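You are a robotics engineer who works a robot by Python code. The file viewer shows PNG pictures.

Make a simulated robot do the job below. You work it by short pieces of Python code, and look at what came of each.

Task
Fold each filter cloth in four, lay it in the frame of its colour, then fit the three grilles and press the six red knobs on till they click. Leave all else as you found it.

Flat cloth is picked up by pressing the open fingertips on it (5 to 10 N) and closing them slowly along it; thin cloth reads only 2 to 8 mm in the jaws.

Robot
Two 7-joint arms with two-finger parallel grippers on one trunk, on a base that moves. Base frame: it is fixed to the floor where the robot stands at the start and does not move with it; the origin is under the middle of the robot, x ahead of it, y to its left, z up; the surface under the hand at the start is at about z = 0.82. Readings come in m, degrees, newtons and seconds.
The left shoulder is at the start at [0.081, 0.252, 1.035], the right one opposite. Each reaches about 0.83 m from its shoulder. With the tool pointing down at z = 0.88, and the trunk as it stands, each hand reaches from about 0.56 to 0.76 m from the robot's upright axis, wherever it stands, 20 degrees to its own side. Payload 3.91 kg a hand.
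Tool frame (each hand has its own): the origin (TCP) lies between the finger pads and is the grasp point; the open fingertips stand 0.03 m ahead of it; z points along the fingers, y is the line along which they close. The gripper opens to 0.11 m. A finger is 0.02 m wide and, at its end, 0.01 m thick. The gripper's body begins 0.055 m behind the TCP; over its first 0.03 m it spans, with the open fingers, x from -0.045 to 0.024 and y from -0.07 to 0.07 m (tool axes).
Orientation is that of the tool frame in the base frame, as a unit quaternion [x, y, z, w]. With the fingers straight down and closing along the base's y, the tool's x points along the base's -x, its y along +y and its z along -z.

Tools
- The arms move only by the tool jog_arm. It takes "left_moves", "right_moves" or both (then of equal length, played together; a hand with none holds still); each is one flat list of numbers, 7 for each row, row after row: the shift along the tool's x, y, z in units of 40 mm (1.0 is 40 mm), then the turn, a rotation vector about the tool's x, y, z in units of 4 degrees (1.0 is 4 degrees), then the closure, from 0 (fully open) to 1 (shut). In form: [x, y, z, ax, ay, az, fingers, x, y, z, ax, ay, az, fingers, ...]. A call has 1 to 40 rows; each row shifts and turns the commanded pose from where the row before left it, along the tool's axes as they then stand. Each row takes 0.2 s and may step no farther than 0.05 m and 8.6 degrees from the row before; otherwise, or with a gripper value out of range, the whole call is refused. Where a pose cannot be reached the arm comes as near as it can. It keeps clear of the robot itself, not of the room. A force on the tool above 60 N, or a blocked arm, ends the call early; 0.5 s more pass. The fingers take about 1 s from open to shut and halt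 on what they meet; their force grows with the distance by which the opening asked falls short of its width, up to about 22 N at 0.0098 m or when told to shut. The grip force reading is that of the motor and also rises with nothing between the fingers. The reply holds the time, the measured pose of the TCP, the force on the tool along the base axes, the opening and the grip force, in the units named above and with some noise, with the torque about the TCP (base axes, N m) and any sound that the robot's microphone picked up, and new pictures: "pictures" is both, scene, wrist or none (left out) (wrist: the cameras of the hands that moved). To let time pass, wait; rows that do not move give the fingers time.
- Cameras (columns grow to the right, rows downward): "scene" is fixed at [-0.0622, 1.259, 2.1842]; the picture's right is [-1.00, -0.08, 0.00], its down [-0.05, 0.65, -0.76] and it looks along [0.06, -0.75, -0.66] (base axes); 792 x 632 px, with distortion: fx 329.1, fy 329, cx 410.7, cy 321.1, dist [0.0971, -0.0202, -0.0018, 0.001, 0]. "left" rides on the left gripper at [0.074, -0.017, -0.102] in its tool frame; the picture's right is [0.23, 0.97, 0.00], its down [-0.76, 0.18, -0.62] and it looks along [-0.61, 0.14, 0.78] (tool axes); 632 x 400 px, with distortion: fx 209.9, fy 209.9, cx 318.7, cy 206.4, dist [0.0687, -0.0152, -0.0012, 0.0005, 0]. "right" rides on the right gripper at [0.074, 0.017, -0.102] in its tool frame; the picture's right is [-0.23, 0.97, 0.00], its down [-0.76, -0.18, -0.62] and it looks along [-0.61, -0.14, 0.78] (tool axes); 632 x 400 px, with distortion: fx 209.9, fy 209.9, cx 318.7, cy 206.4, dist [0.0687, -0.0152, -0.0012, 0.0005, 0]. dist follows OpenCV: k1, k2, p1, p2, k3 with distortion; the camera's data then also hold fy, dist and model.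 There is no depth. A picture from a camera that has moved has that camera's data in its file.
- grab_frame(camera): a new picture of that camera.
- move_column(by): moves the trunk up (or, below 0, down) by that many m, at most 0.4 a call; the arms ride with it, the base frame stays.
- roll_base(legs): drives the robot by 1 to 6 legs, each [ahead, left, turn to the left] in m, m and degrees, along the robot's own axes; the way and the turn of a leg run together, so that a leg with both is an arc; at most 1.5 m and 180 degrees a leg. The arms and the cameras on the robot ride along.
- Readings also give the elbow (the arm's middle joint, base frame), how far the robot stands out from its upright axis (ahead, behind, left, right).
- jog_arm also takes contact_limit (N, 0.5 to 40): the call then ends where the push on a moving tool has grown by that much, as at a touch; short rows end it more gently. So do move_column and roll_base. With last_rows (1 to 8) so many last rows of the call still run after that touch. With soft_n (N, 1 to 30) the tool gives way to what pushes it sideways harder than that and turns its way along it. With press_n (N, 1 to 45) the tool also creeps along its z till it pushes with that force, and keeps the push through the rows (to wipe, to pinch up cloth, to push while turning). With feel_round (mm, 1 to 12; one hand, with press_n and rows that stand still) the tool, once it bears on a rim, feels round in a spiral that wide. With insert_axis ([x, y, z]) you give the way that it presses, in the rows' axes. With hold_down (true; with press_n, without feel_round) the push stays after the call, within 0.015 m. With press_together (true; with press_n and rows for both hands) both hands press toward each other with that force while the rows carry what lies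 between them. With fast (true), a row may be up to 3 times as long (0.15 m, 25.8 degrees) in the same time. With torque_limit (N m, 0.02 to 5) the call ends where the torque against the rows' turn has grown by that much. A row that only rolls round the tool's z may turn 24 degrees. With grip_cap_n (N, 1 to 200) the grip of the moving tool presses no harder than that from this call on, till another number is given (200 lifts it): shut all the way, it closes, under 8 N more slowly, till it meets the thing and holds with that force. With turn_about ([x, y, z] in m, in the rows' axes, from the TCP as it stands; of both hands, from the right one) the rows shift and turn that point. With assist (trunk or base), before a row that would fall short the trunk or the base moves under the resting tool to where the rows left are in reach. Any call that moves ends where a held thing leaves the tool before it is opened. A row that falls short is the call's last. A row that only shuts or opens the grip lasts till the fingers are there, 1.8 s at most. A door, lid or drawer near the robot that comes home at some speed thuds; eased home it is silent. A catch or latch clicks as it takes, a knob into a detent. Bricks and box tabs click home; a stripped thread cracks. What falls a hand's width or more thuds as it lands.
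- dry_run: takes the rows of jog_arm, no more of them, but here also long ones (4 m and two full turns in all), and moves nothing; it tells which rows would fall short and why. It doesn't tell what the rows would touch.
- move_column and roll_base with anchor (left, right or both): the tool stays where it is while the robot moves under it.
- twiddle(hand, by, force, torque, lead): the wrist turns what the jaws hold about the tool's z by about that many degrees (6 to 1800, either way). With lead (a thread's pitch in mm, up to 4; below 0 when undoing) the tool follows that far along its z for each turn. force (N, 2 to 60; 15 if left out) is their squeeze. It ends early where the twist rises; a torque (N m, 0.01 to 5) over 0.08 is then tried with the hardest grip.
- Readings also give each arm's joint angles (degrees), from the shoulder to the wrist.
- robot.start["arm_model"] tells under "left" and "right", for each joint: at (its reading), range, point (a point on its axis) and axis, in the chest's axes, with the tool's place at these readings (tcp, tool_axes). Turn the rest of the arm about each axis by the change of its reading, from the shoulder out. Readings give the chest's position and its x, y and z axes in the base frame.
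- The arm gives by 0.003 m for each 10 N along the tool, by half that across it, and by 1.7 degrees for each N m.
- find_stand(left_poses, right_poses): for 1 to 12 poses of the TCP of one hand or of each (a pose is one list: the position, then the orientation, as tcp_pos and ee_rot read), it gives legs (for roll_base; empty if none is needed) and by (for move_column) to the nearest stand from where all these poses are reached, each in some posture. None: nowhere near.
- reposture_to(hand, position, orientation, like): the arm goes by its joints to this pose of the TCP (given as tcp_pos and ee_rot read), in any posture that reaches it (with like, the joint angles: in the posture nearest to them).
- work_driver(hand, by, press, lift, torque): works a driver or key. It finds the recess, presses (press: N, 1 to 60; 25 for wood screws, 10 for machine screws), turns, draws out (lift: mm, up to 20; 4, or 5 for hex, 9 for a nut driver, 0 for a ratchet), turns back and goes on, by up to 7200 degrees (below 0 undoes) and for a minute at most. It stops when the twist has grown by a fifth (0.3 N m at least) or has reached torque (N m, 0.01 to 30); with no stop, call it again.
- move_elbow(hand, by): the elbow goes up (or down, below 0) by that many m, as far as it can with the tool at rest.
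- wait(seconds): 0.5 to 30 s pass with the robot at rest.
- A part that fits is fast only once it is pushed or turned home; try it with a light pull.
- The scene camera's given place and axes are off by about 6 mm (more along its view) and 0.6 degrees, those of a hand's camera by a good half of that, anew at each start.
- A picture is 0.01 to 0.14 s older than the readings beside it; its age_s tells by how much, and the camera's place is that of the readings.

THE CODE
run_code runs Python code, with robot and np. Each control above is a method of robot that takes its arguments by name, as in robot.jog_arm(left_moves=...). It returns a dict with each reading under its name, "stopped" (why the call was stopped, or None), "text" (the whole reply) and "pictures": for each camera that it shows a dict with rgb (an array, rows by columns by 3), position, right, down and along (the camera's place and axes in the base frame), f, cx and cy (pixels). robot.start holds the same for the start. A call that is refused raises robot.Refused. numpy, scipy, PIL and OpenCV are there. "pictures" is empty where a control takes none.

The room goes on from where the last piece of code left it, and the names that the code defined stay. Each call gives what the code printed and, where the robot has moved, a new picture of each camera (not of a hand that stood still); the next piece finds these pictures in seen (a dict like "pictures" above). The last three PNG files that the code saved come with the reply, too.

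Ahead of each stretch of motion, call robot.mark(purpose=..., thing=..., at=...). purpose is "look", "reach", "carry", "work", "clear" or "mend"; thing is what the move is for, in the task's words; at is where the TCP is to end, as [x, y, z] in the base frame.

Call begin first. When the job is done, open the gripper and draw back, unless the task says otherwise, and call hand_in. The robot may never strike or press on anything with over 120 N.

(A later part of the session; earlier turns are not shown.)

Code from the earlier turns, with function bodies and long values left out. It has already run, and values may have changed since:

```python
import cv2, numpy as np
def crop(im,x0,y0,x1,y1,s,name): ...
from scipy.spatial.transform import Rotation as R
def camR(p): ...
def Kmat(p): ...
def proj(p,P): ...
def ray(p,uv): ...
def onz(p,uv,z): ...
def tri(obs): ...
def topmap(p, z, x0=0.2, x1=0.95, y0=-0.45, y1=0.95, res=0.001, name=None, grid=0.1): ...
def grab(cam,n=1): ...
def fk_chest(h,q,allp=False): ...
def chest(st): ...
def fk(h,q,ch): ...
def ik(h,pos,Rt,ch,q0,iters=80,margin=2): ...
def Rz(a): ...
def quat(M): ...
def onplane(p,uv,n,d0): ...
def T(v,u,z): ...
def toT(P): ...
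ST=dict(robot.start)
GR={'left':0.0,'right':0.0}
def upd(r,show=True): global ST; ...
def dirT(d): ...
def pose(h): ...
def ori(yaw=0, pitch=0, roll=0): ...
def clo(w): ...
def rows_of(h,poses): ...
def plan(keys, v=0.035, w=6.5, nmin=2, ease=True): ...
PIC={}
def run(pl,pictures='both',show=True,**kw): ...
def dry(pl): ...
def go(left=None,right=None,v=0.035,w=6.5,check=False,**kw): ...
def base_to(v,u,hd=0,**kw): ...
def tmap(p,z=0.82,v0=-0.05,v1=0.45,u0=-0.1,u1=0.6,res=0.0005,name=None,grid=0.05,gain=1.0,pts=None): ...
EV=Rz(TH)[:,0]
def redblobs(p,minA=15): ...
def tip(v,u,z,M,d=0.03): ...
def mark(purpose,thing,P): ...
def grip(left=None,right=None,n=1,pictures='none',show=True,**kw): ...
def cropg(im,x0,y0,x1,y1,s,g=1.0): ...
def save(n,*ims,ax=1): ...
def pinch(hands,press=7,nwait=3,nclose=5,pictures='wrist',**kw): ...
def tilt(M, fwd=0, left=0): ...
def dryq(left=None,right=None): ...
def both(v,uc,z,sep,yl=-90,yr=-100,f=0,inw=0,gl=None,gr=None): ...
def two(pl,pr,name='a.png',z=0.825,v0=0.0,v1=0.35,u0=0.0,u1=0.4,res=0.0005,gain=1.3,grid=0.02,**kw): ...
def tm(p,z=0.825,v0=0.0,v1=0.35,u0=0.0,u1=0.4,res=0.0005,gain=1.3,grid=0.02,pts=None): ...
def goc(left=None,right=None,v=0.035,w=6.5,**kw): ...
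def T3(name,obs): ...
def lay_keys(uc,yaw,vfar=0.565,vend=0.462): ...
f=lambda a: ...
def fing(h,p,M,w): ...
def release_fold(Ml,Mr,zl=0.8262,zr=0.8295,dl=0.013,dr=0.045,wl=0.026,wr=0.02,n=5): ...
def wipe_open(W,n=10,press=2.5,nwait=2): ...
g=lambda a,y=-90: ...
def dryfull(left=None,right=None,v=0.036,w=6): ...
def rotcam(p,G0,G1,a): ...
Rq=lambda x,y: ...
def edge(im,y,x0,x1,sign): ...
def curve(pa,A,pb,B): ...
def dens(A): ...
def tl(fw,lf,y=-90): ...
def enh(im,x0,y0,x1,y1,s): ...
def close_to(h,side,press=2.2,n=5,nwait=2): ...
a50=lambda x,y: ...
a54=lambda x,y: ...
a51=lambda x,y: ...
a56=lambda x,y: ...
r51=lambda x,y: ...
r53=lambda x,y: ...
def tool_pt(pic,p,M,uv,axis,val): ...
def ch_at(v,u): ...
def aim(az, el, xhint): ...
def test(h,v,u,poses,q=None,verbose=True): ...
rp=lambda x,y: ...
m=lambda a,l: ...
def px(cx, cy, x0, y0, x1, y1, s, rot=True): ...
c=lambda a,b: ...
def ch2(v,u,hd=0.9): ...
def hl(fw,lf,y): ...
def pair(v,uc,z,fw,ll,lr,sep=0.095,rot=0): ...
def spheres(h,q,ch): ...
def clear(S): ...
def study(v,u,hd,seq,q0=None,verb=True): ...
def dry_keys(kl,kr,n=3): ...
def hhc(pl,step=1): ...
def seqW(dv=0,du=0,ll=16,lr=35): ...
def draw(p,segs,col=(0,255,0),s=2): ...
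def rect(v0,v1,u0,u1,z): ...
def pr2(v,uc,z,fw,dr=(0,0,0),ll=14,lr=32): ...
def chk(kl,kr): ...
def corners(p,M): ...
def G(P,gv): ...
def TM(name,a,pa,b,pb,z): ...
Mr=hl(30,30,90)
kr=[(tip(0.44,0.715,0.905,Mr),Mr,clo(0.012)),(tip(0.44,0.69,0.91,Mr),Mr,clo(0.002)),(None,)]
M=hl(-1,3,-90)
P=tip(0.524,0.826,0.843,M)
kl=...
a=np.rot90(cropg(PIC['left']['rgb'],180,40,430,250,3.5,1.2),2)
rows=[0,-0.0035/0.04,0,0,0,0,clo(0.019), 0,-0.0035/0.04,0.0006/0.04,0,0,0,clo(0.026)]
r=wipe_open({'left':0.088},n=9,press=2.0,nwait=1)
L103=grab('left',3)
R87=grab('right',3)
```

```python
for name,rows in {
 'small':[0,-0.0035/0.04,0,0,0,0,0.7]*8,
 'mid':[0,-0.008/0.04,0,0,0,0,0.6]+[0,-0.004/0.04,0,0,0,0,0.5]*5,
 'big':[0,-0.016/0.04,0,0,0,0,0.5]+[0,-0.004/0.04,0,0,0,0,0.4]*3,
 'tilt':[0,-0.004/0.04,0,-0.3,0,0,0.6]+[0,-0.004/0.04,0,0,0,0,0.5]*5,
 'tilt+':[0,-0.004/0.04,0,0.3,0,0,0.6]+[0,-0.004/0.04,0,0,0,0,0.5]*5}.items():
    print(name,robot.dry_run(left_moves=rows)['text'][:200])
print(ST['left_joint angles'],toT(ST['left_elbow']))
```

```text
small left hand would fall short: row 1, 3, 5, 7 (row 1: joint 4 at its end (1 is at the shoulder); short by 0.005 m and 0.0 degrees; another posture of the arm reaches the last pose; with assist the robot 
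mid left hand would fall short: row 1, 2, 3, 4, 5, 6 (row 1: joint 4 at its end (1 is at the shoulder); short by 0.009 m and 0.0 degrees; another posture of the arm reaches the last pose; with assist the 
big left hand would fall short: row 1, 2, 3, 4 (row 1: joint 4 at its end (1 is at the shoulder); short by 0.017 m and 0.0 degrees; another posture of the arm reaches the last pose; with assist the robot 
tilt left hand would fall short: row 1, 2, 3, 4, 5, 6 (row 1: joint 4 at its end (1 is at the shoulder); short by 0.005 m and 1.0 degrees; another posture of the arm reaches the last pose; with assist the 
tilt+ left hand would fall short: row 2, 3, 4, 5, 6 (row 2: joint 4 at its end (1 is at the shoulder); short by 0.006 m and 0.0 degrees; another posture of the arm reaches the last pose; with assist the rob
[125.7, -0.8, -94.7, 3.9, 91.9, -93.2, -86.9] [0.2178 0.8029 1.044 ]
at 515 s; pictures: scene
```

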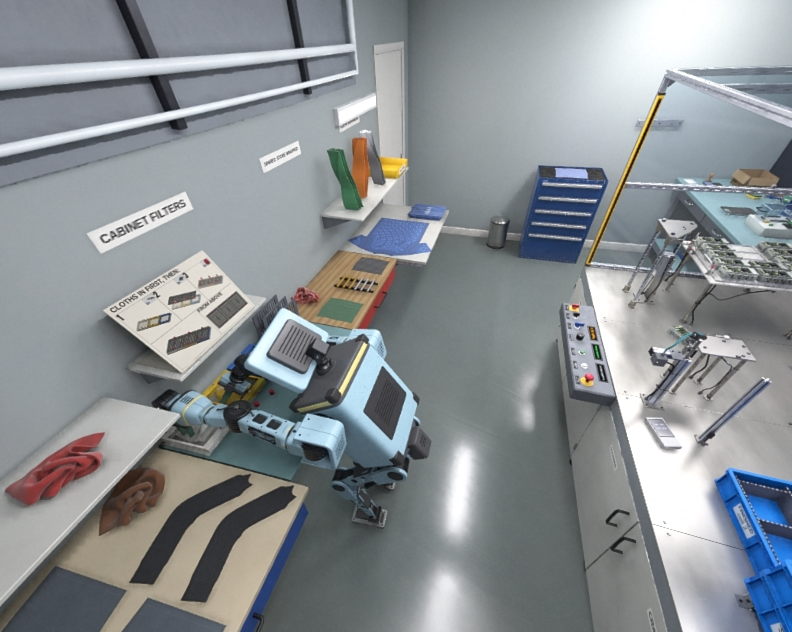

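```python
q=np.array(ST['left_joint angles']); ch=chest(ST)
for q4 in(0,2,4,6,8,10,12,16,20,30):
    qq=q.copy(); qq[3]=q4; pts=fk_chest('left',qq,True)[2]; print(q4,round(float(np.linalg.norm(pts[5]-pts[1])),5),end='; ')
print()
for dz in(0.01,0.02):
    print(dz,robot.dry_run(left_moves=[0,0,-dz/0.04/2,0,0,0,0.76]*2)['text'][:160])
p0,M0=pose('left')
Pt=tip(0.509,0.826,0.860,hl(0,3,-90)); qs=q.copy(); qs[3]=40; qs[1]+=15; qs[6]+=20
qt,e=ik('left',Pt,hl(0,3,-90),ch,qs,iters=300); print(qt.round(1),e)
for s in np.linspace(0,1,6):
    pp,RR=fk_chest('left',q+(qt-q)*s); P=ch[0]+ch[1]@pp; Mx=ch[1]@RR; S,el,wr=spheres('left',q+(qt-q)*s,ch)
    print(toT(P+0.03*Mx[:,2]).round(4),el.round(2),clear(S))
```

```text
0 0.64003; 2 0.64098; 4 0.64173; 6 0.64229; 8 0.64266; 10 0.64283; 12 0.6428; 16 0.64216; 20 0.64074; 30 0.63378; 
0.01 every row is in reach
0.02 every row is in reach
[129.   15.2 -93.7  37.2  92.  -93.7 -69.3] 9.789558736847073e-05
[0.5204 0.8251 0.8352] [0.22 0.8  1.04] (0.023, 'wall9')
[0.5222 0.8252 0.8399] [0.22 0.82 1.05] (0.022, 'wall9')
[0.522  0.8253 0.8447] [0.22 0.84 1.05] (0.018, 'brk0')
[0.5197 0.8254 0.8497] [0.22 0.86 1.06] (0.014, 'brk0')
[0.5153 0.8257 0.8548] [0.21 0.88 1.06] (0.01, 'brk0')
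[0.5089 0.826  0.86  ] [0.21 0.9  1.06] (0.008, 'brk0')
at 515 s; pictures: scene
```

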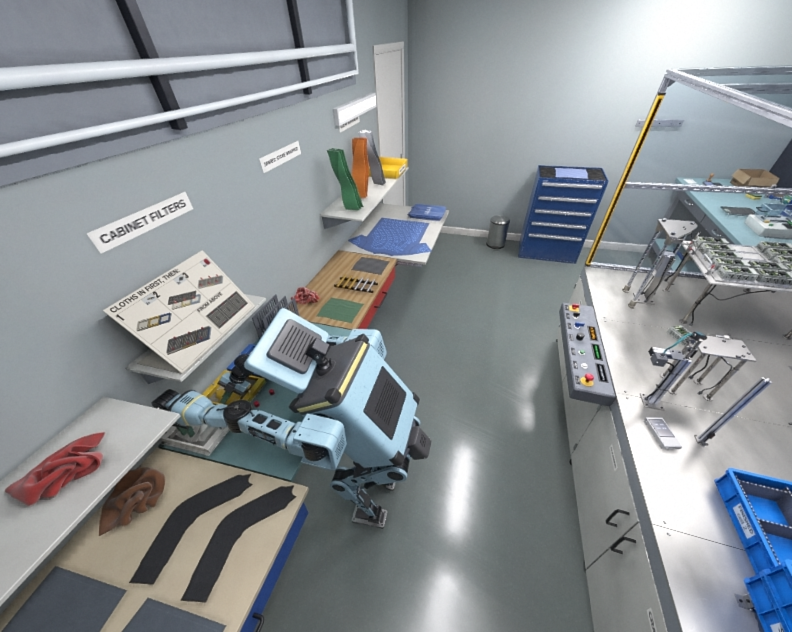

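```python
M=hl(0,3,-90); Pt=tip(0.5135,0.826,0.857,M)
qt,e=ik('left',Pt,M,ch,qt,iters=300); print(qt.round(1),e)
mark('mend','white filter cloth, bend the stretched elbow again',Pt)
r=robot.jog_arm(left_moves=[0,0,-0.01/0.04,0,0,0,clo(0.026)]*2,pictures='none'); GR['left']=clo(0.026); upd(r)
r=robot.reposture_to(hand='left',position=[float(x) for x in Pt],orientation=[float(x) for x in R.from_matrix(M).as_quat()],like=[float(x) for x in qt]); upd(r)
L104=grab('left',3)
pts=fing('left',tip(0.5155,0.826,0.842,M),M,0.024)
save('a.png',np.rot90(cropg(L104['rgb'],200,40,480,250,3.5,1.2),2),tm(L104,z=0.843,v0=0.41,v1=0.59,u0=0.70,u1=0.88,res=0.00025,gain=1.2,pts=pts))
```

```text
[128.6  13.4 -93.7  33.5  91.9 -93.4 -71.3] 2.570066651006812e-05
t 515.6 stopped: None
  left vuz [0.521  0.8233 0.8849] zdir [-0.02  0.05 -1.  ] F [-0.1, -0.7, -0.7] open 0.0258 gf 0.0 q [128   1 -94   7  92 -95 -85]
  right vuz [0.4267 0.6759 0.9327] zdir [ 0.44  0.5  -0.75] F [0.4, 0.2, 0.0] open 0.0 gf 17.0 q [ 113    9  -68   84 -119   70  154]
  | left joints allow a turn about the tool's z of: [80.0, -260.0]
t 517.3 stopped: None
  left vuz [0.514  0.8242 0.8872] zdir [ 0.    0.05 -1.  ] F [0.0, -0.6, -0.7] open 0.0258 gf 0.1 q [129  13 -94  33  92 -93 -71]
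  right vuz [0.427  0.6757 0.9325] zdir [ 0.44  0.5  -0.75] F [0.5, 0.2, 0.1] open 0.0 gf 17.5 q [ 113    9  -68   84 -119   70  154]
at 517 s; pictures: scene, left, a.png
```

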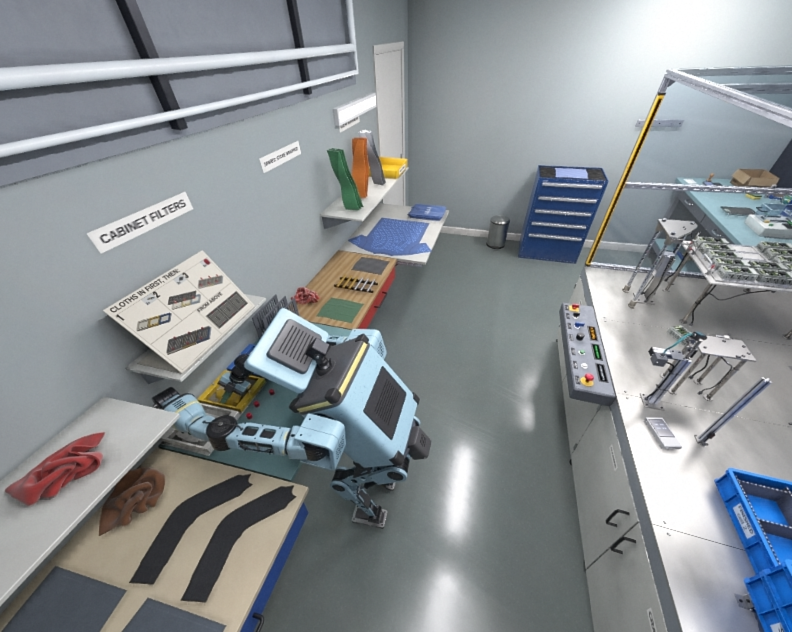

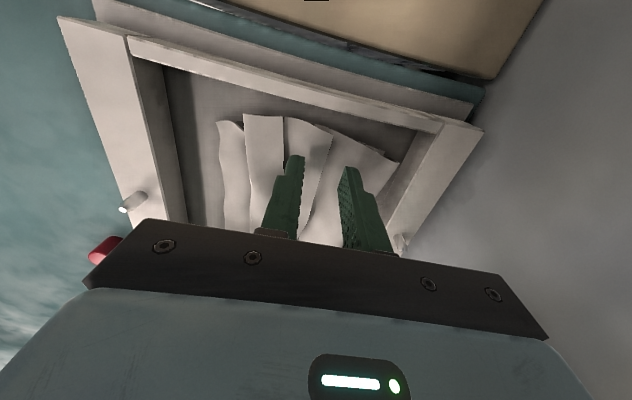

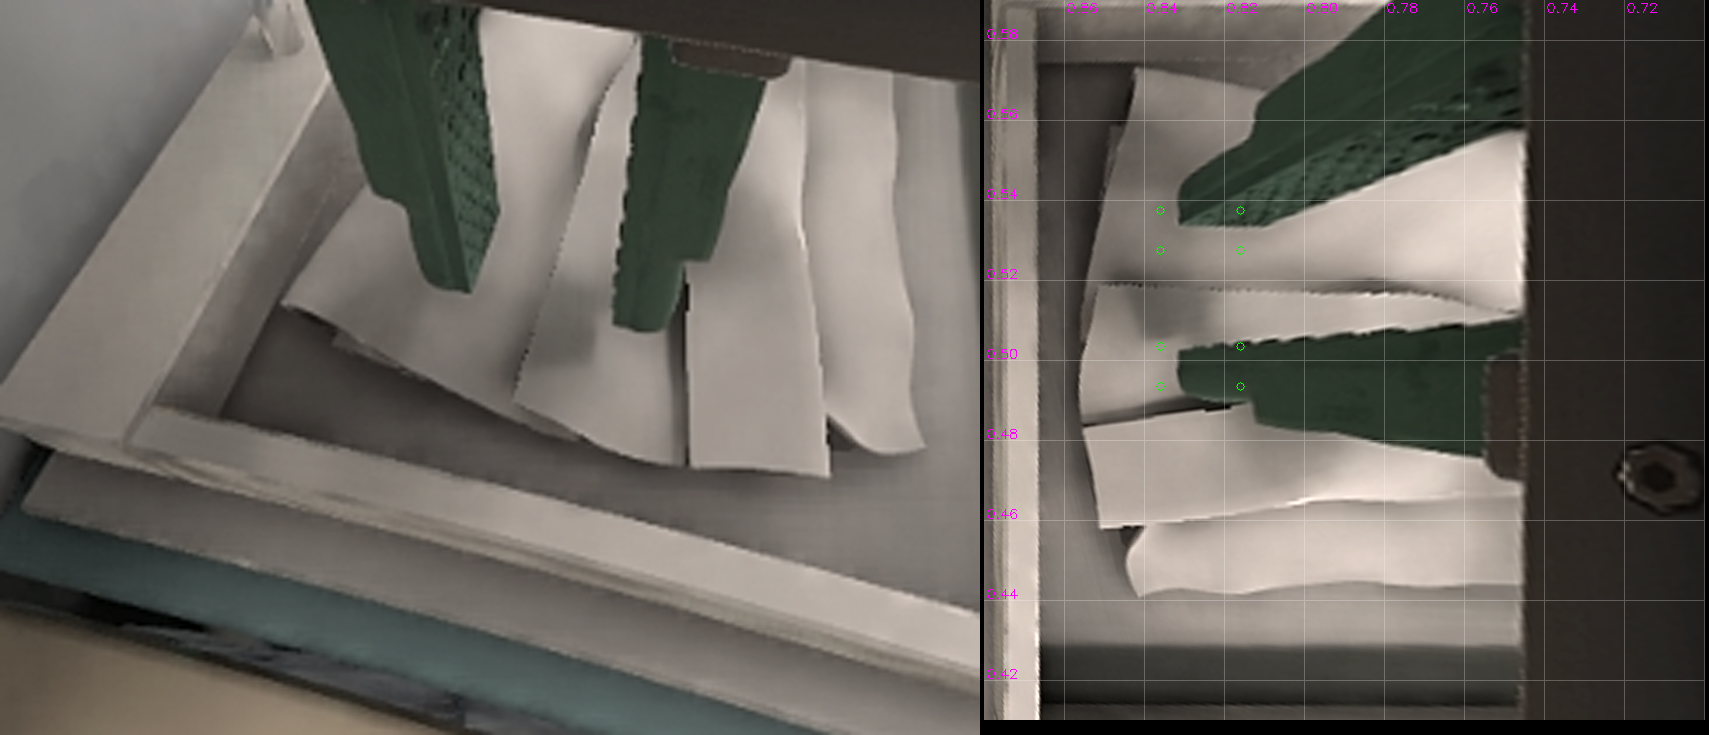

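```python
P=tip(0.5175,0.826,0.837,M)
mark('mend','white filter cloth, roll the turned-back flap over',tip(0.48,0.826,0.838,M))
r=goc(left=[(tip(0.5165,0.826,0.849,M),M,clo(0.0135)),(P,M,clo(0.0135))],v=0.006,pictures='none')
if ST['left_joint angles'][3]>15:
    r=wipe_open({'left':0.088},n=11,press=3.0,nwait=2)
L105=grab('left',3);R88=grab('right',3)
save('a.png',np.rot90(cropg(L105['rgb'],170,40,470,250,3.5,1.2),2),np.rot90(cropg(R88['rgb'],200,60,410,230,4,1.1),2))
```

```text
t 518.7 stopped: None
  left vuz [0.5169 0.8242 0.8671] zdir [-0.    0.06 -1.  ] F [-0.1, -0.2, -0.3] open 0.0139 gf 0.1 q [127  12 -94  31  91 -92 -72]
  right vuz [0.4268 0.6758 0.9326] zdir [ 0.44  0.5  -0.75] F [0.9, 0.1, 0.2] open 0.0 gf 17.1 q [ 113    9  -68   84 -119   70  154]
  | left joints allow a turn about the tool's z of: [100.0, -240.0]
t 521.7 stopped: None
  left vuz [0.4797 0.8249 0.8665] zdir [-0.01  0.06 -1.  ] F [2.5, -0.9, 3.5] open 0.087 gf 0.0 q [127  23 -93  54  90 -92 -60]
  right vuz [0.4267 0.6757 0.9326] zdir [ 0.44  0.5  -0.75] F [0.7, 0.4, 0.1] open 0.0 gf 17.2 q [ 113    9  -68   84 -119   70  154]
  | left joints allow a turn about the tool's z of: [110.0, -230.0]
at 522 s; pictures: scene, left, a.png
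```

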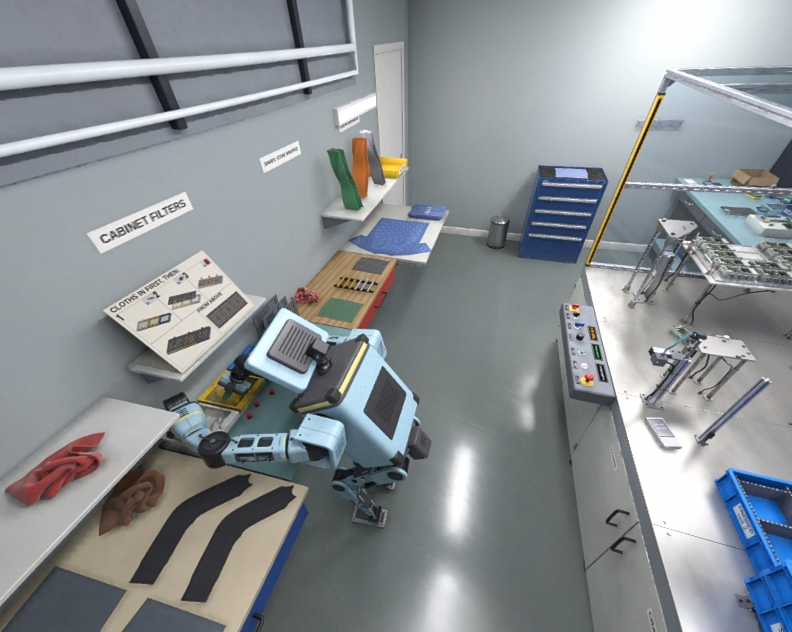

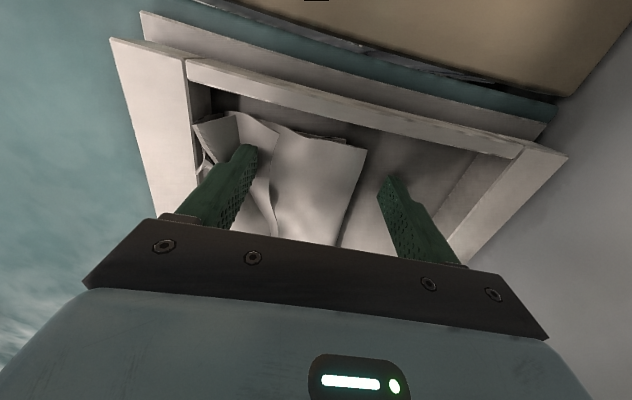

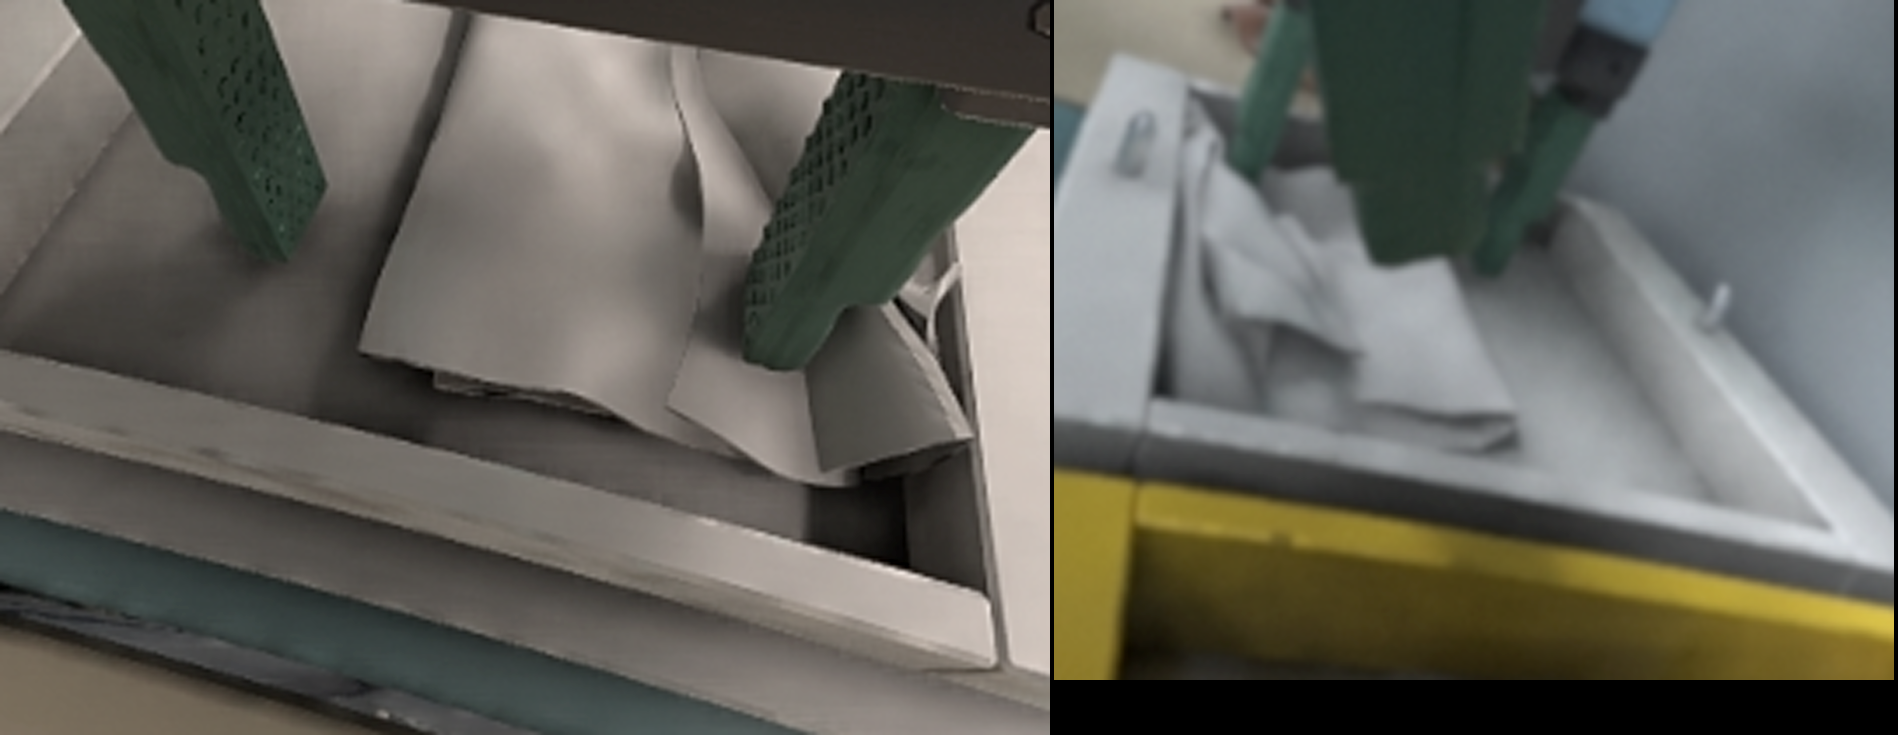

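```python
p0,M0=pose('left'); w0=ST['left_opening']
def nearpt(p,M,w): return p+M@np.array([0,-(w/2+0.008),0.03])
N0=nearpt(p0,M0,w0); print(toT(N0))
def key(dv,fw,w,dz=0):
    Mx=hl(fw,3,-90); return (N0+EV*dv+[0,0,dz]-Mx@np.array([0,-(w/2+0.008),0.03]),Mx,clo(w))
kl=[key(0.004,8,0.078),key(0.022,16,0.06),key(0.042,22,0.045),key(0.058,24,0.04)]
print(dryfull(left=kl,v=0.007,w=4))
mark('mend','white filter cloth, slide it back',kl[-1][0])
r=goc(left=kl,v=0.007,w=4,press_n=3.0)
L106=grab('left',3);R89=grab('right',3)
save('a.png',np.rot90(cropg(L106['rgb'],170,40,470,250,3.5,1.2),2),np.rot90(cropg(R89['rgb'],200,60,410,230,4,1.1),2))
```

```text
[0.428  0.8264 0.8368]
(9, 'every row is in reach')
t 524.0 stopped: None
  left vuz [0.4975 0.8244 0.8764] zdir [ 0.41  0.05 -0.91] F [-0.3, -0.1, 0.1] open 0.0398 gf 0.1 q [127  34 -92  78  74 -75 -45]
  right vuz [0.4267 0.6758 0.9327] zdir [ 0.44  0.5  -0.75] F [0.6, 0.1, 0.1] open 0.0 gf 17.3 q [ 113    9  -68   84 -119   70  154]
  | left joints allow a turn about the tool's z of: [130.0, -220.0]
at 524 s; pictures: scene, left, a.png
```

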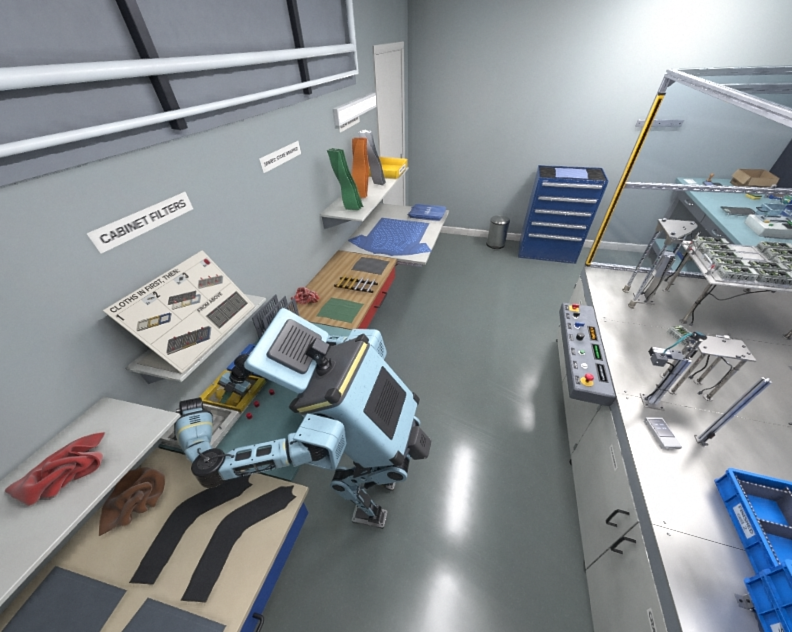

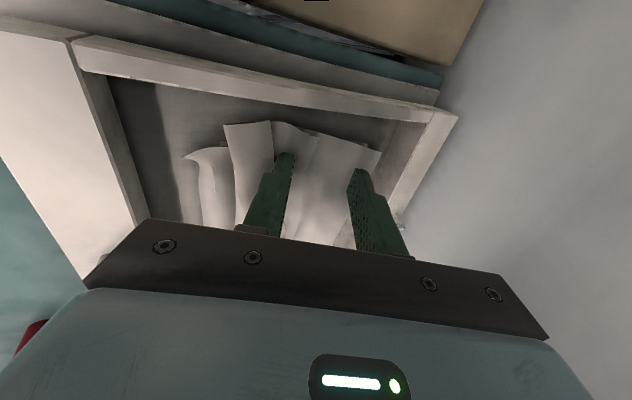

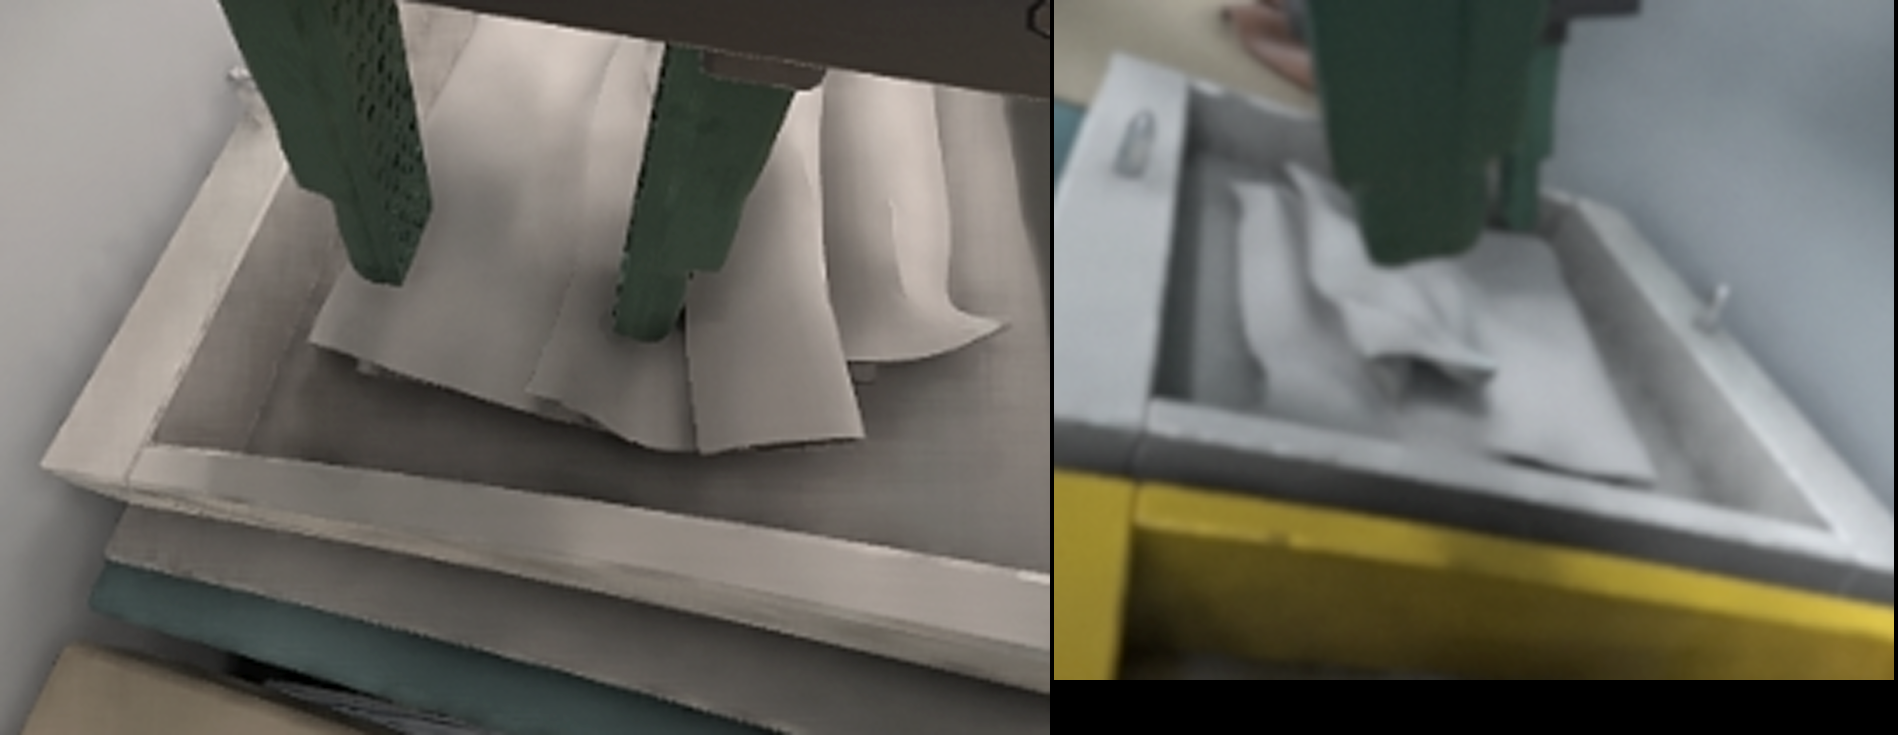

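```python
def fk_(v,u,z,fw,w,lf=2):
    Mx=hl(fw,lf,-90); return (T(v,u,z)-Mx@np.array([0,w/2,0.03]),Mx,clo(w))
kl=[fk_(0.527,0.826,0.878,18,0.05),fk_(0.526,0.826,0.866,2,0.08),fk_(0.527,0.826,0.860,-5,0.09)]
print(chk(kl,[pose('right')]*3),dryfull(left=kl))
mark('mend','white filter cloth, scoop the flap over',fk_(0.525,0.826,0.838,-7,0.09)[0])
r=goc(left=kl,v=0.015,w=5)
L107=grab('left',4);R90=grab('right',4)
two(L107,R90,name='b.png',z=0.843,v0=0.39,v1=0.59,u0=0.69,u1=0.88,res=0.00025,gain=1.2)
save('a.png',np.rot90(cropg(L107['rgb'],170,40,470,250,3.5,1.2),2))
```

```text
((0.01, 'brk0'), (0.087, 'shelf0'), 0.093) (7, 'every row is in reach')
t 526.3 stopped: None
  left vuz [0.4843 0.825  0.8937] zdir [-0.08  0.03 -1.  ] F [-0.3, -0.2, -0.6] open 0.0911 gf 0.2 q [ 128   19  -89   43   91 -100  -66]
  right vuz [0.4268 0.6759 0.9326] zdir [ 0.44  0.5  -0.75] F [0.6, 0.3, 0.1] open 0.0 gf 17.4 q [ 113    9  -68   84 -119   70  154]
  | left joints allow a turn about the tool's z of: [100.0, -240.0]
at 526 s; pictures: scene, left, b.png, a.png
```

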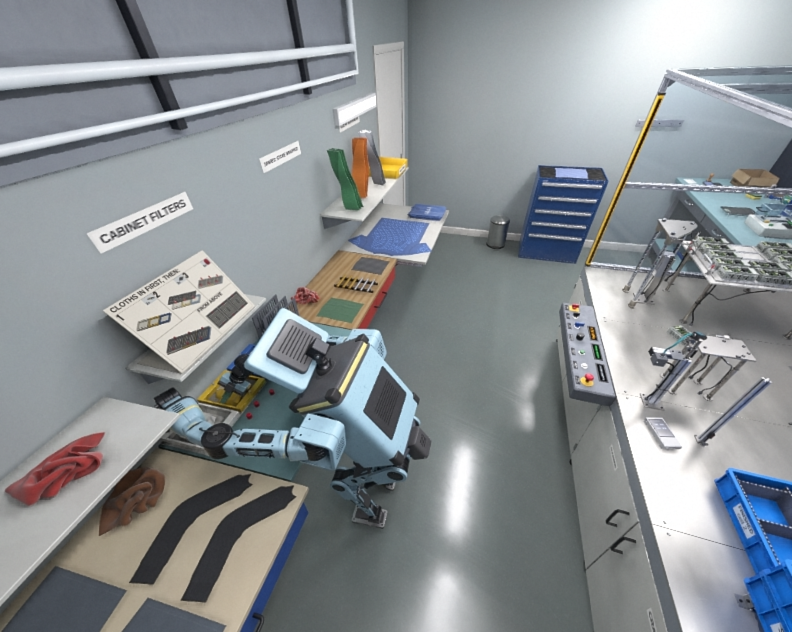

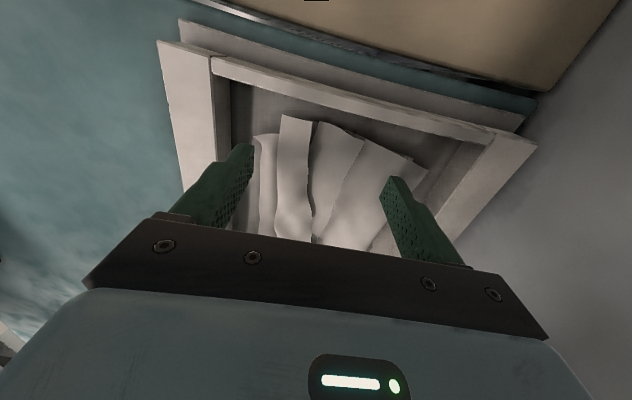

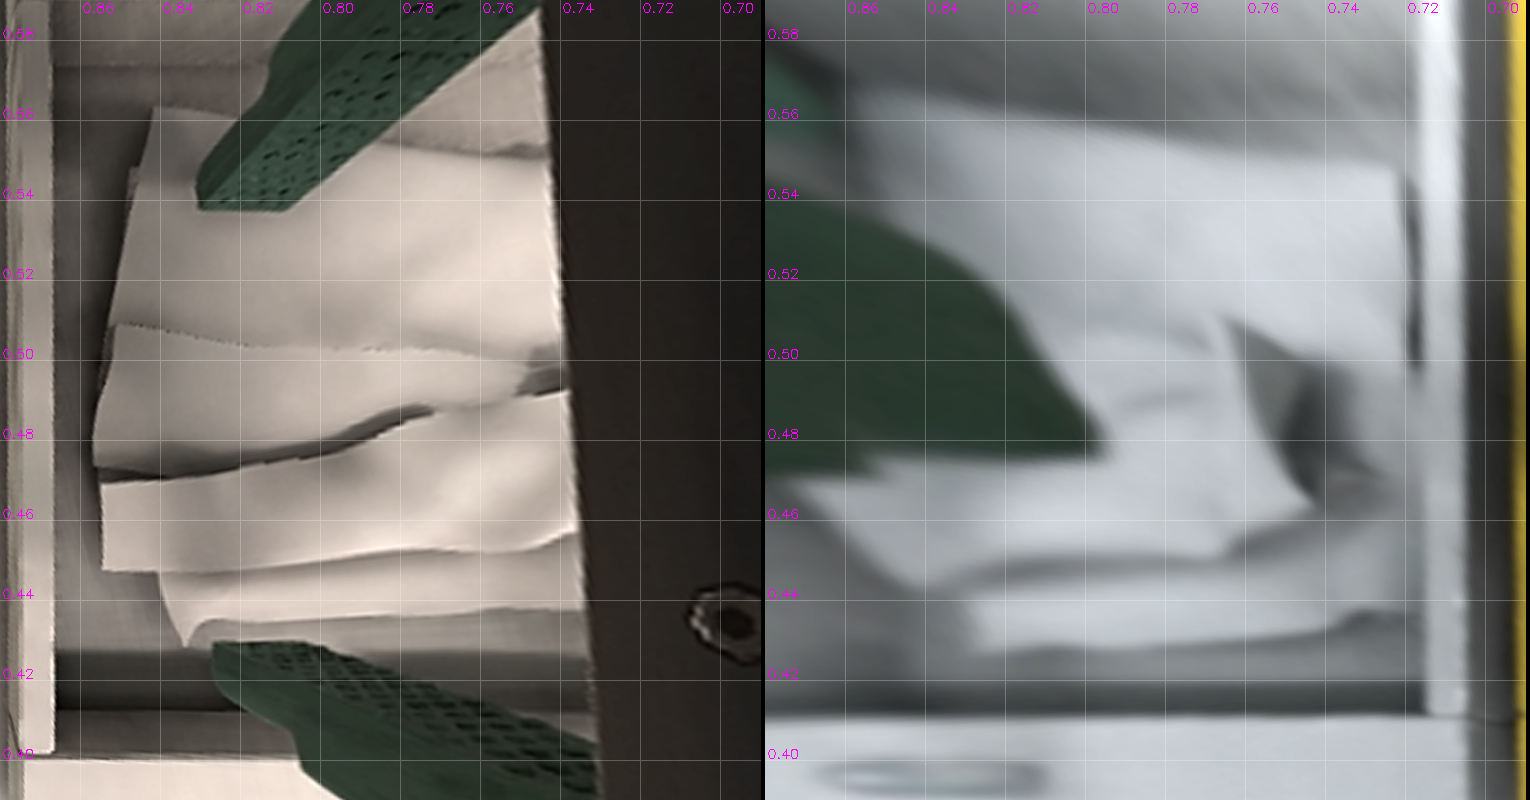

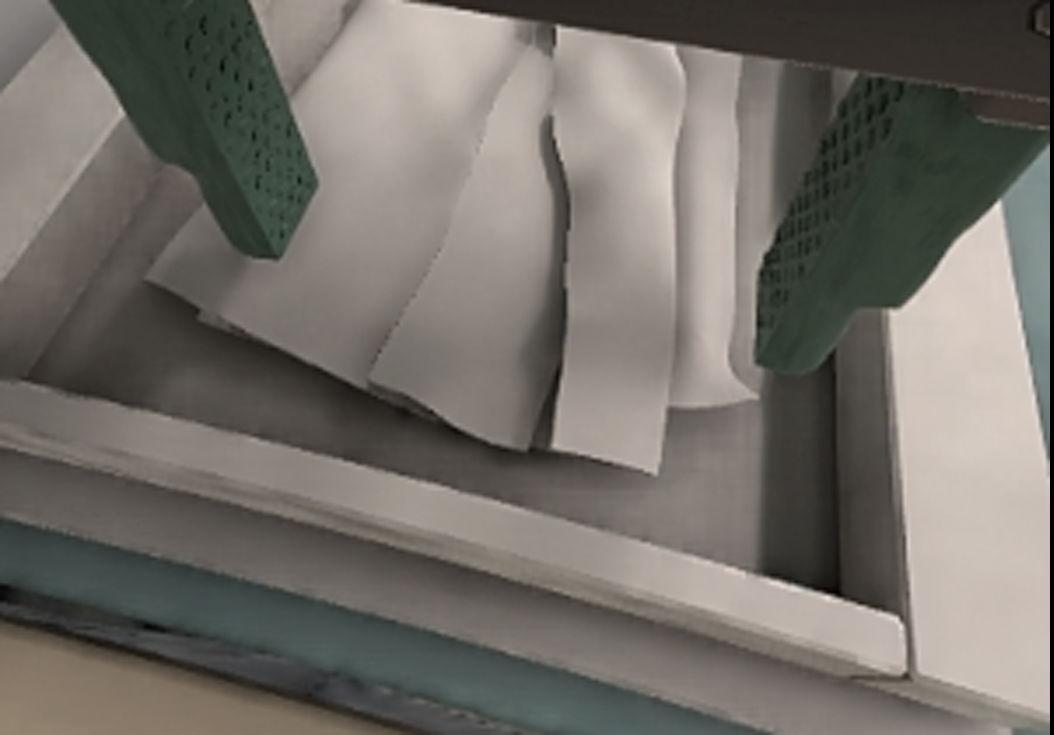

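```python
us=0.822
kl=[fk_(0.516,us,0.853,-13,0.109),fk_(0.514,us,0.8392,-15,0.109)]
k2=[fk_(0.495,us,0.8392,-15,0.109),fk_(0.465,us,0.8405,-15,0.109),fk_(0.438,us,0.843,-15,0.109),fk_(0.424,us,0.850,-14,0.109),fk_(0.425,us,0.872,-10,0.109)]
print(chk(kl+k2,[pose('right')]*7),dryfull(left=kl+k2,v=0.01))
q=ST['left_joint angles']
for k in kl+k2:
    q,e=ik('left',k[0],k[1],chest(ST),q); print(q.round(),round(e,4),toT(k[0]+k[1]@[0,-0.0545,0.03]).round(4))
```

```text
((0.009, 'brk0'), (0.088, 'shelf0'), 0.089) (16, 'every row is in reach')
[ 128.   14.  -90.   34.   94. -107.  -70.] 0.0001 [0.4098 0.822  0.8775]
[ 127.   12.  -90.   29.   93. -107.  -73.] 0.0001 [0.4087 0.822  0.8674]
[ 126.   19.  -89.   44.   95. -107.  -65.] 0.0 [0.3897 0.822  0.8674]
[ 126.   26.  -88.   60.   97. -107.  -56.] 0.0 [0.3597 0.822  0.8687]
[ 126.   31.  -87.   70.   98. -107.  -50.] 0.0 [0.3327 0.822  0.8712]
[ 126.   33.  -86.   76.   99. -107.  -47.] 0.0 [0.3182 0.822  0.8764]
[ 128.   35.  -85.   80.   98. -106.  -45.] 0.0 [0.3177 0.822  0.8909]
at 526 s; pictures: scene
```

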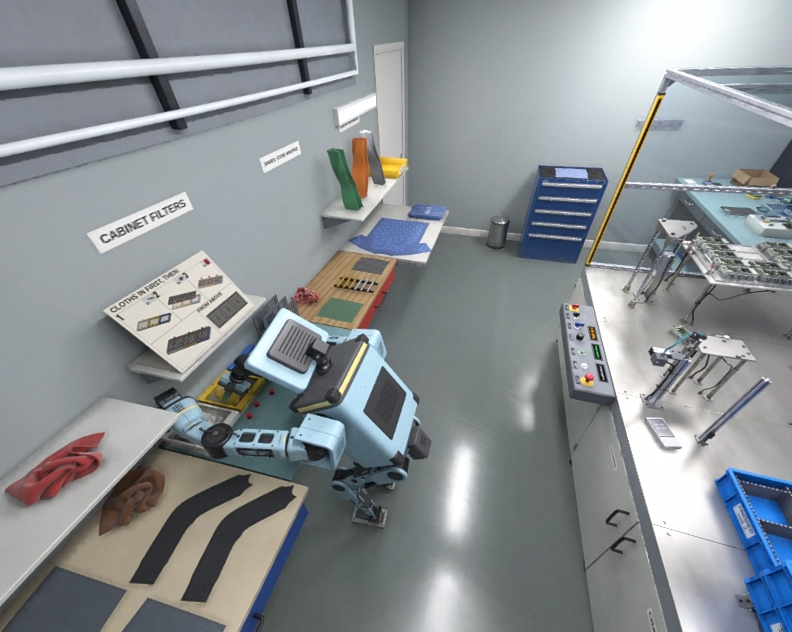

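```python
mark('mend','white filter cloth, scoop the flap over',k2[-2][0])
r=goc(left=kl+[k2[0],fk_(0.48,us,0.8397,-15,0.109)],v=[0.012,0.007,0.007,0.007],w=4)
L108=grab('left',3);R91=grab('right',3)
save('a.png',np.rot90(cropg(L108['rgb'],220,40,520,250,3.5,1.2),2),np.rot90(cropg(R91['rgb'],200,60,410,230,4,1.1),2))
```

```text
t 528.8 stopped: None
  left vuz [0.4364 0.8204 0.8826] zdir [-0.26  0.04 -0.97] F [-0.2, -0.5, -0.4] open 0.1091 gf 0.1 q [ 127   22  -90   52   97 -107  -61]
  right vuz [0.4268 0.6758 0.9327] zdir [ 0.44  0.5  -0.75] F [0.3, -0.1, -0.1] open 0.0 gf 17.2 q [ 113    9  -68   84 -119   70  154]
  | left joints allow a turn about the tool's z of: [110.0, -230.0]
at 529 s; pictures: scene, left, a.png
```

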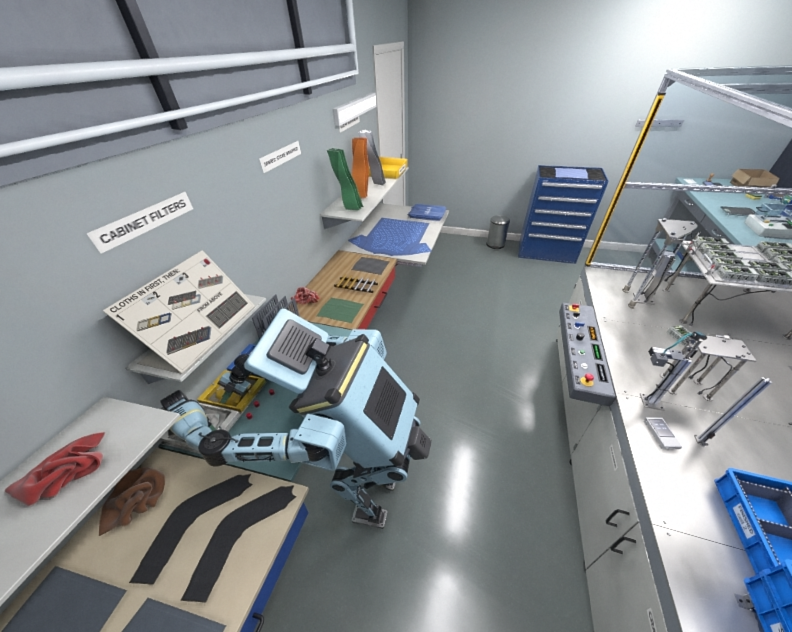

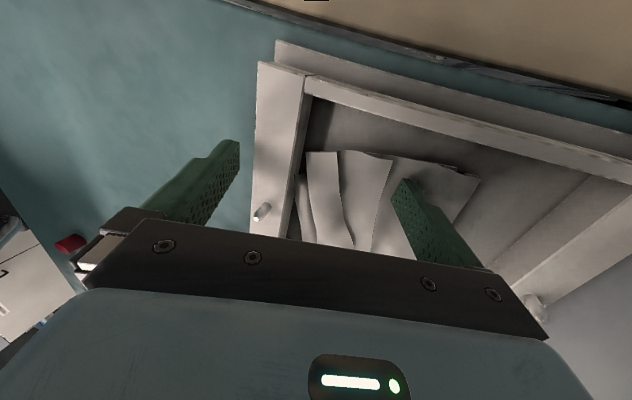

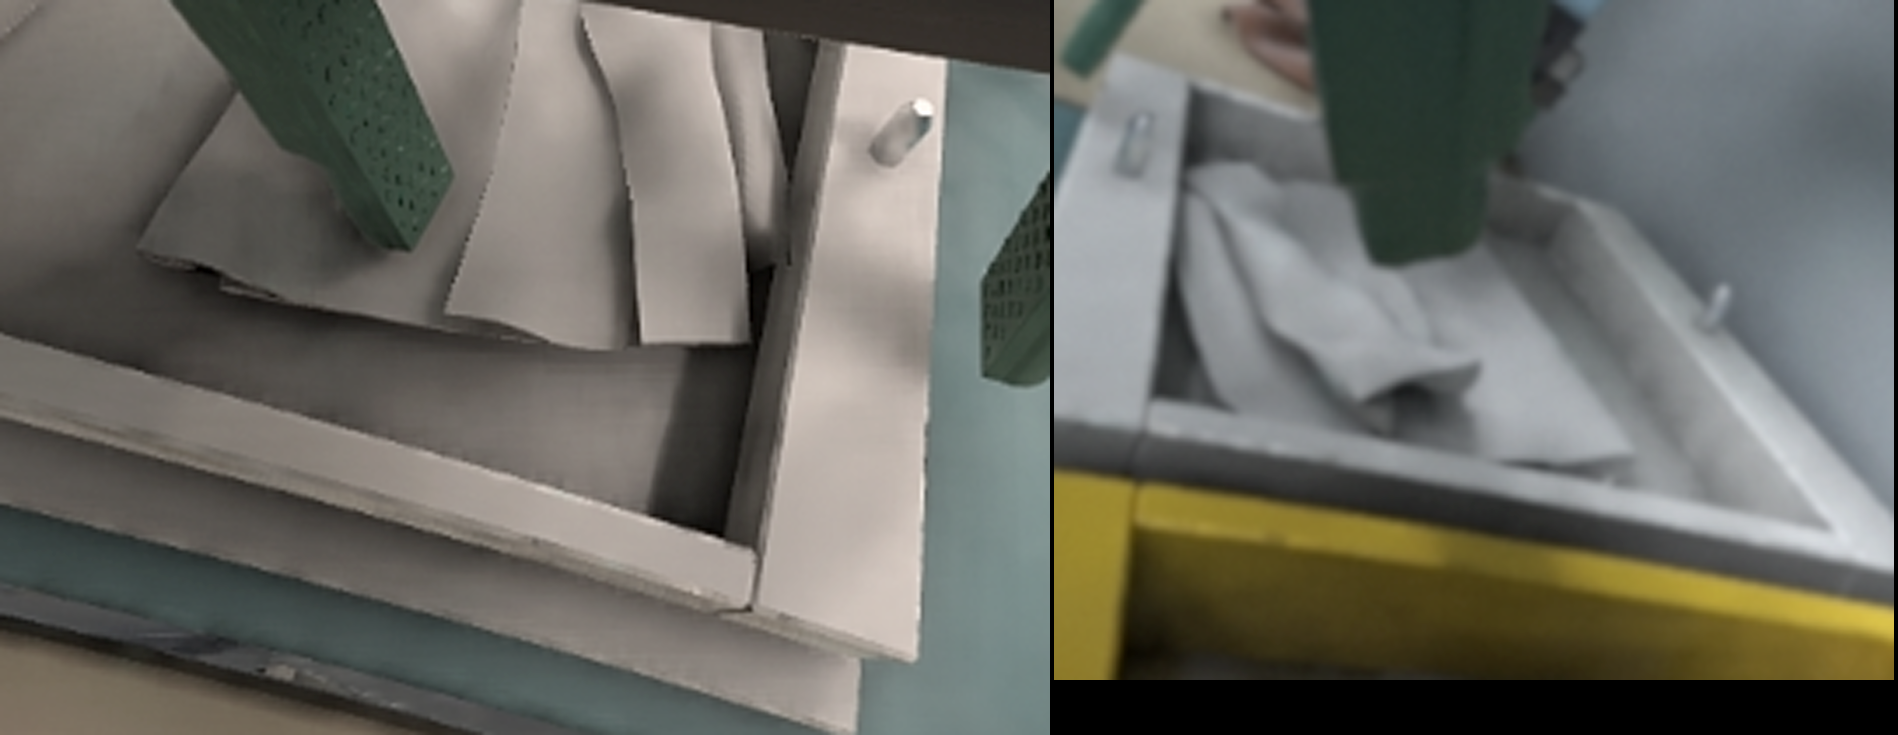

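```python
Mr=hl(40,38,90)
kl=[fk_(0.497,us,0.8392,-15,0.109),fk_(0.513,us,0.8392,-15,0.109,-2)]
kr=[(tip(0.49,0.72,0.895,hl(36,35,90)),hl(36,35,90),1.0),(tip(0.53,0.757,0.868,Mr),Mr,1.0)]
print(chk(kl,kr),dryfull(left=kl,right=kr,v=0.02))
mark('mend','white filter cloth, slide it back and pin it',kr[-1][0])
if chk(kl,kr)[2]>0.005:
    r=goc(left=kl,right=kr,v=0.013,w=4)
    L109=grab('left',3);R92=grab('right',3)
    two(L109,R92,name='b.png',z=0.843,v0=0.39,v1=0.59,u0=0.69,u1=0.88,res=0.00025,gain=1.2)
```

```text
((0.02, 'lbrk2'), (0.054, 'bench9'), 0.046) (8, 'every row is in reach')
t 531.3 stopped: None
  left vuz [0.4676 0.8243 0.8827] zdir [-0.26 -0.04 -0.96] F [-0.3, -0.4, -0.2] open 0.1091 gf 0.0 q [ 126   14  -89   31   96 -107  -72]
  right vuz [0.5145 0.7385 0.8857] zdir [ 0.5   0.62 -0.6 ] F [0.4, 0.4, 0.1] open 0.0 gf 17.8 q [ 110   -5  -67   52 -119   46  130]
  | left joints allow a turn about the tool's z of: [100.0, -240.0]
  | right joints allow a turn about the tool's z of: [60.0, -300.0]
at 531 s; pictures: scene, right, left, b.png
```

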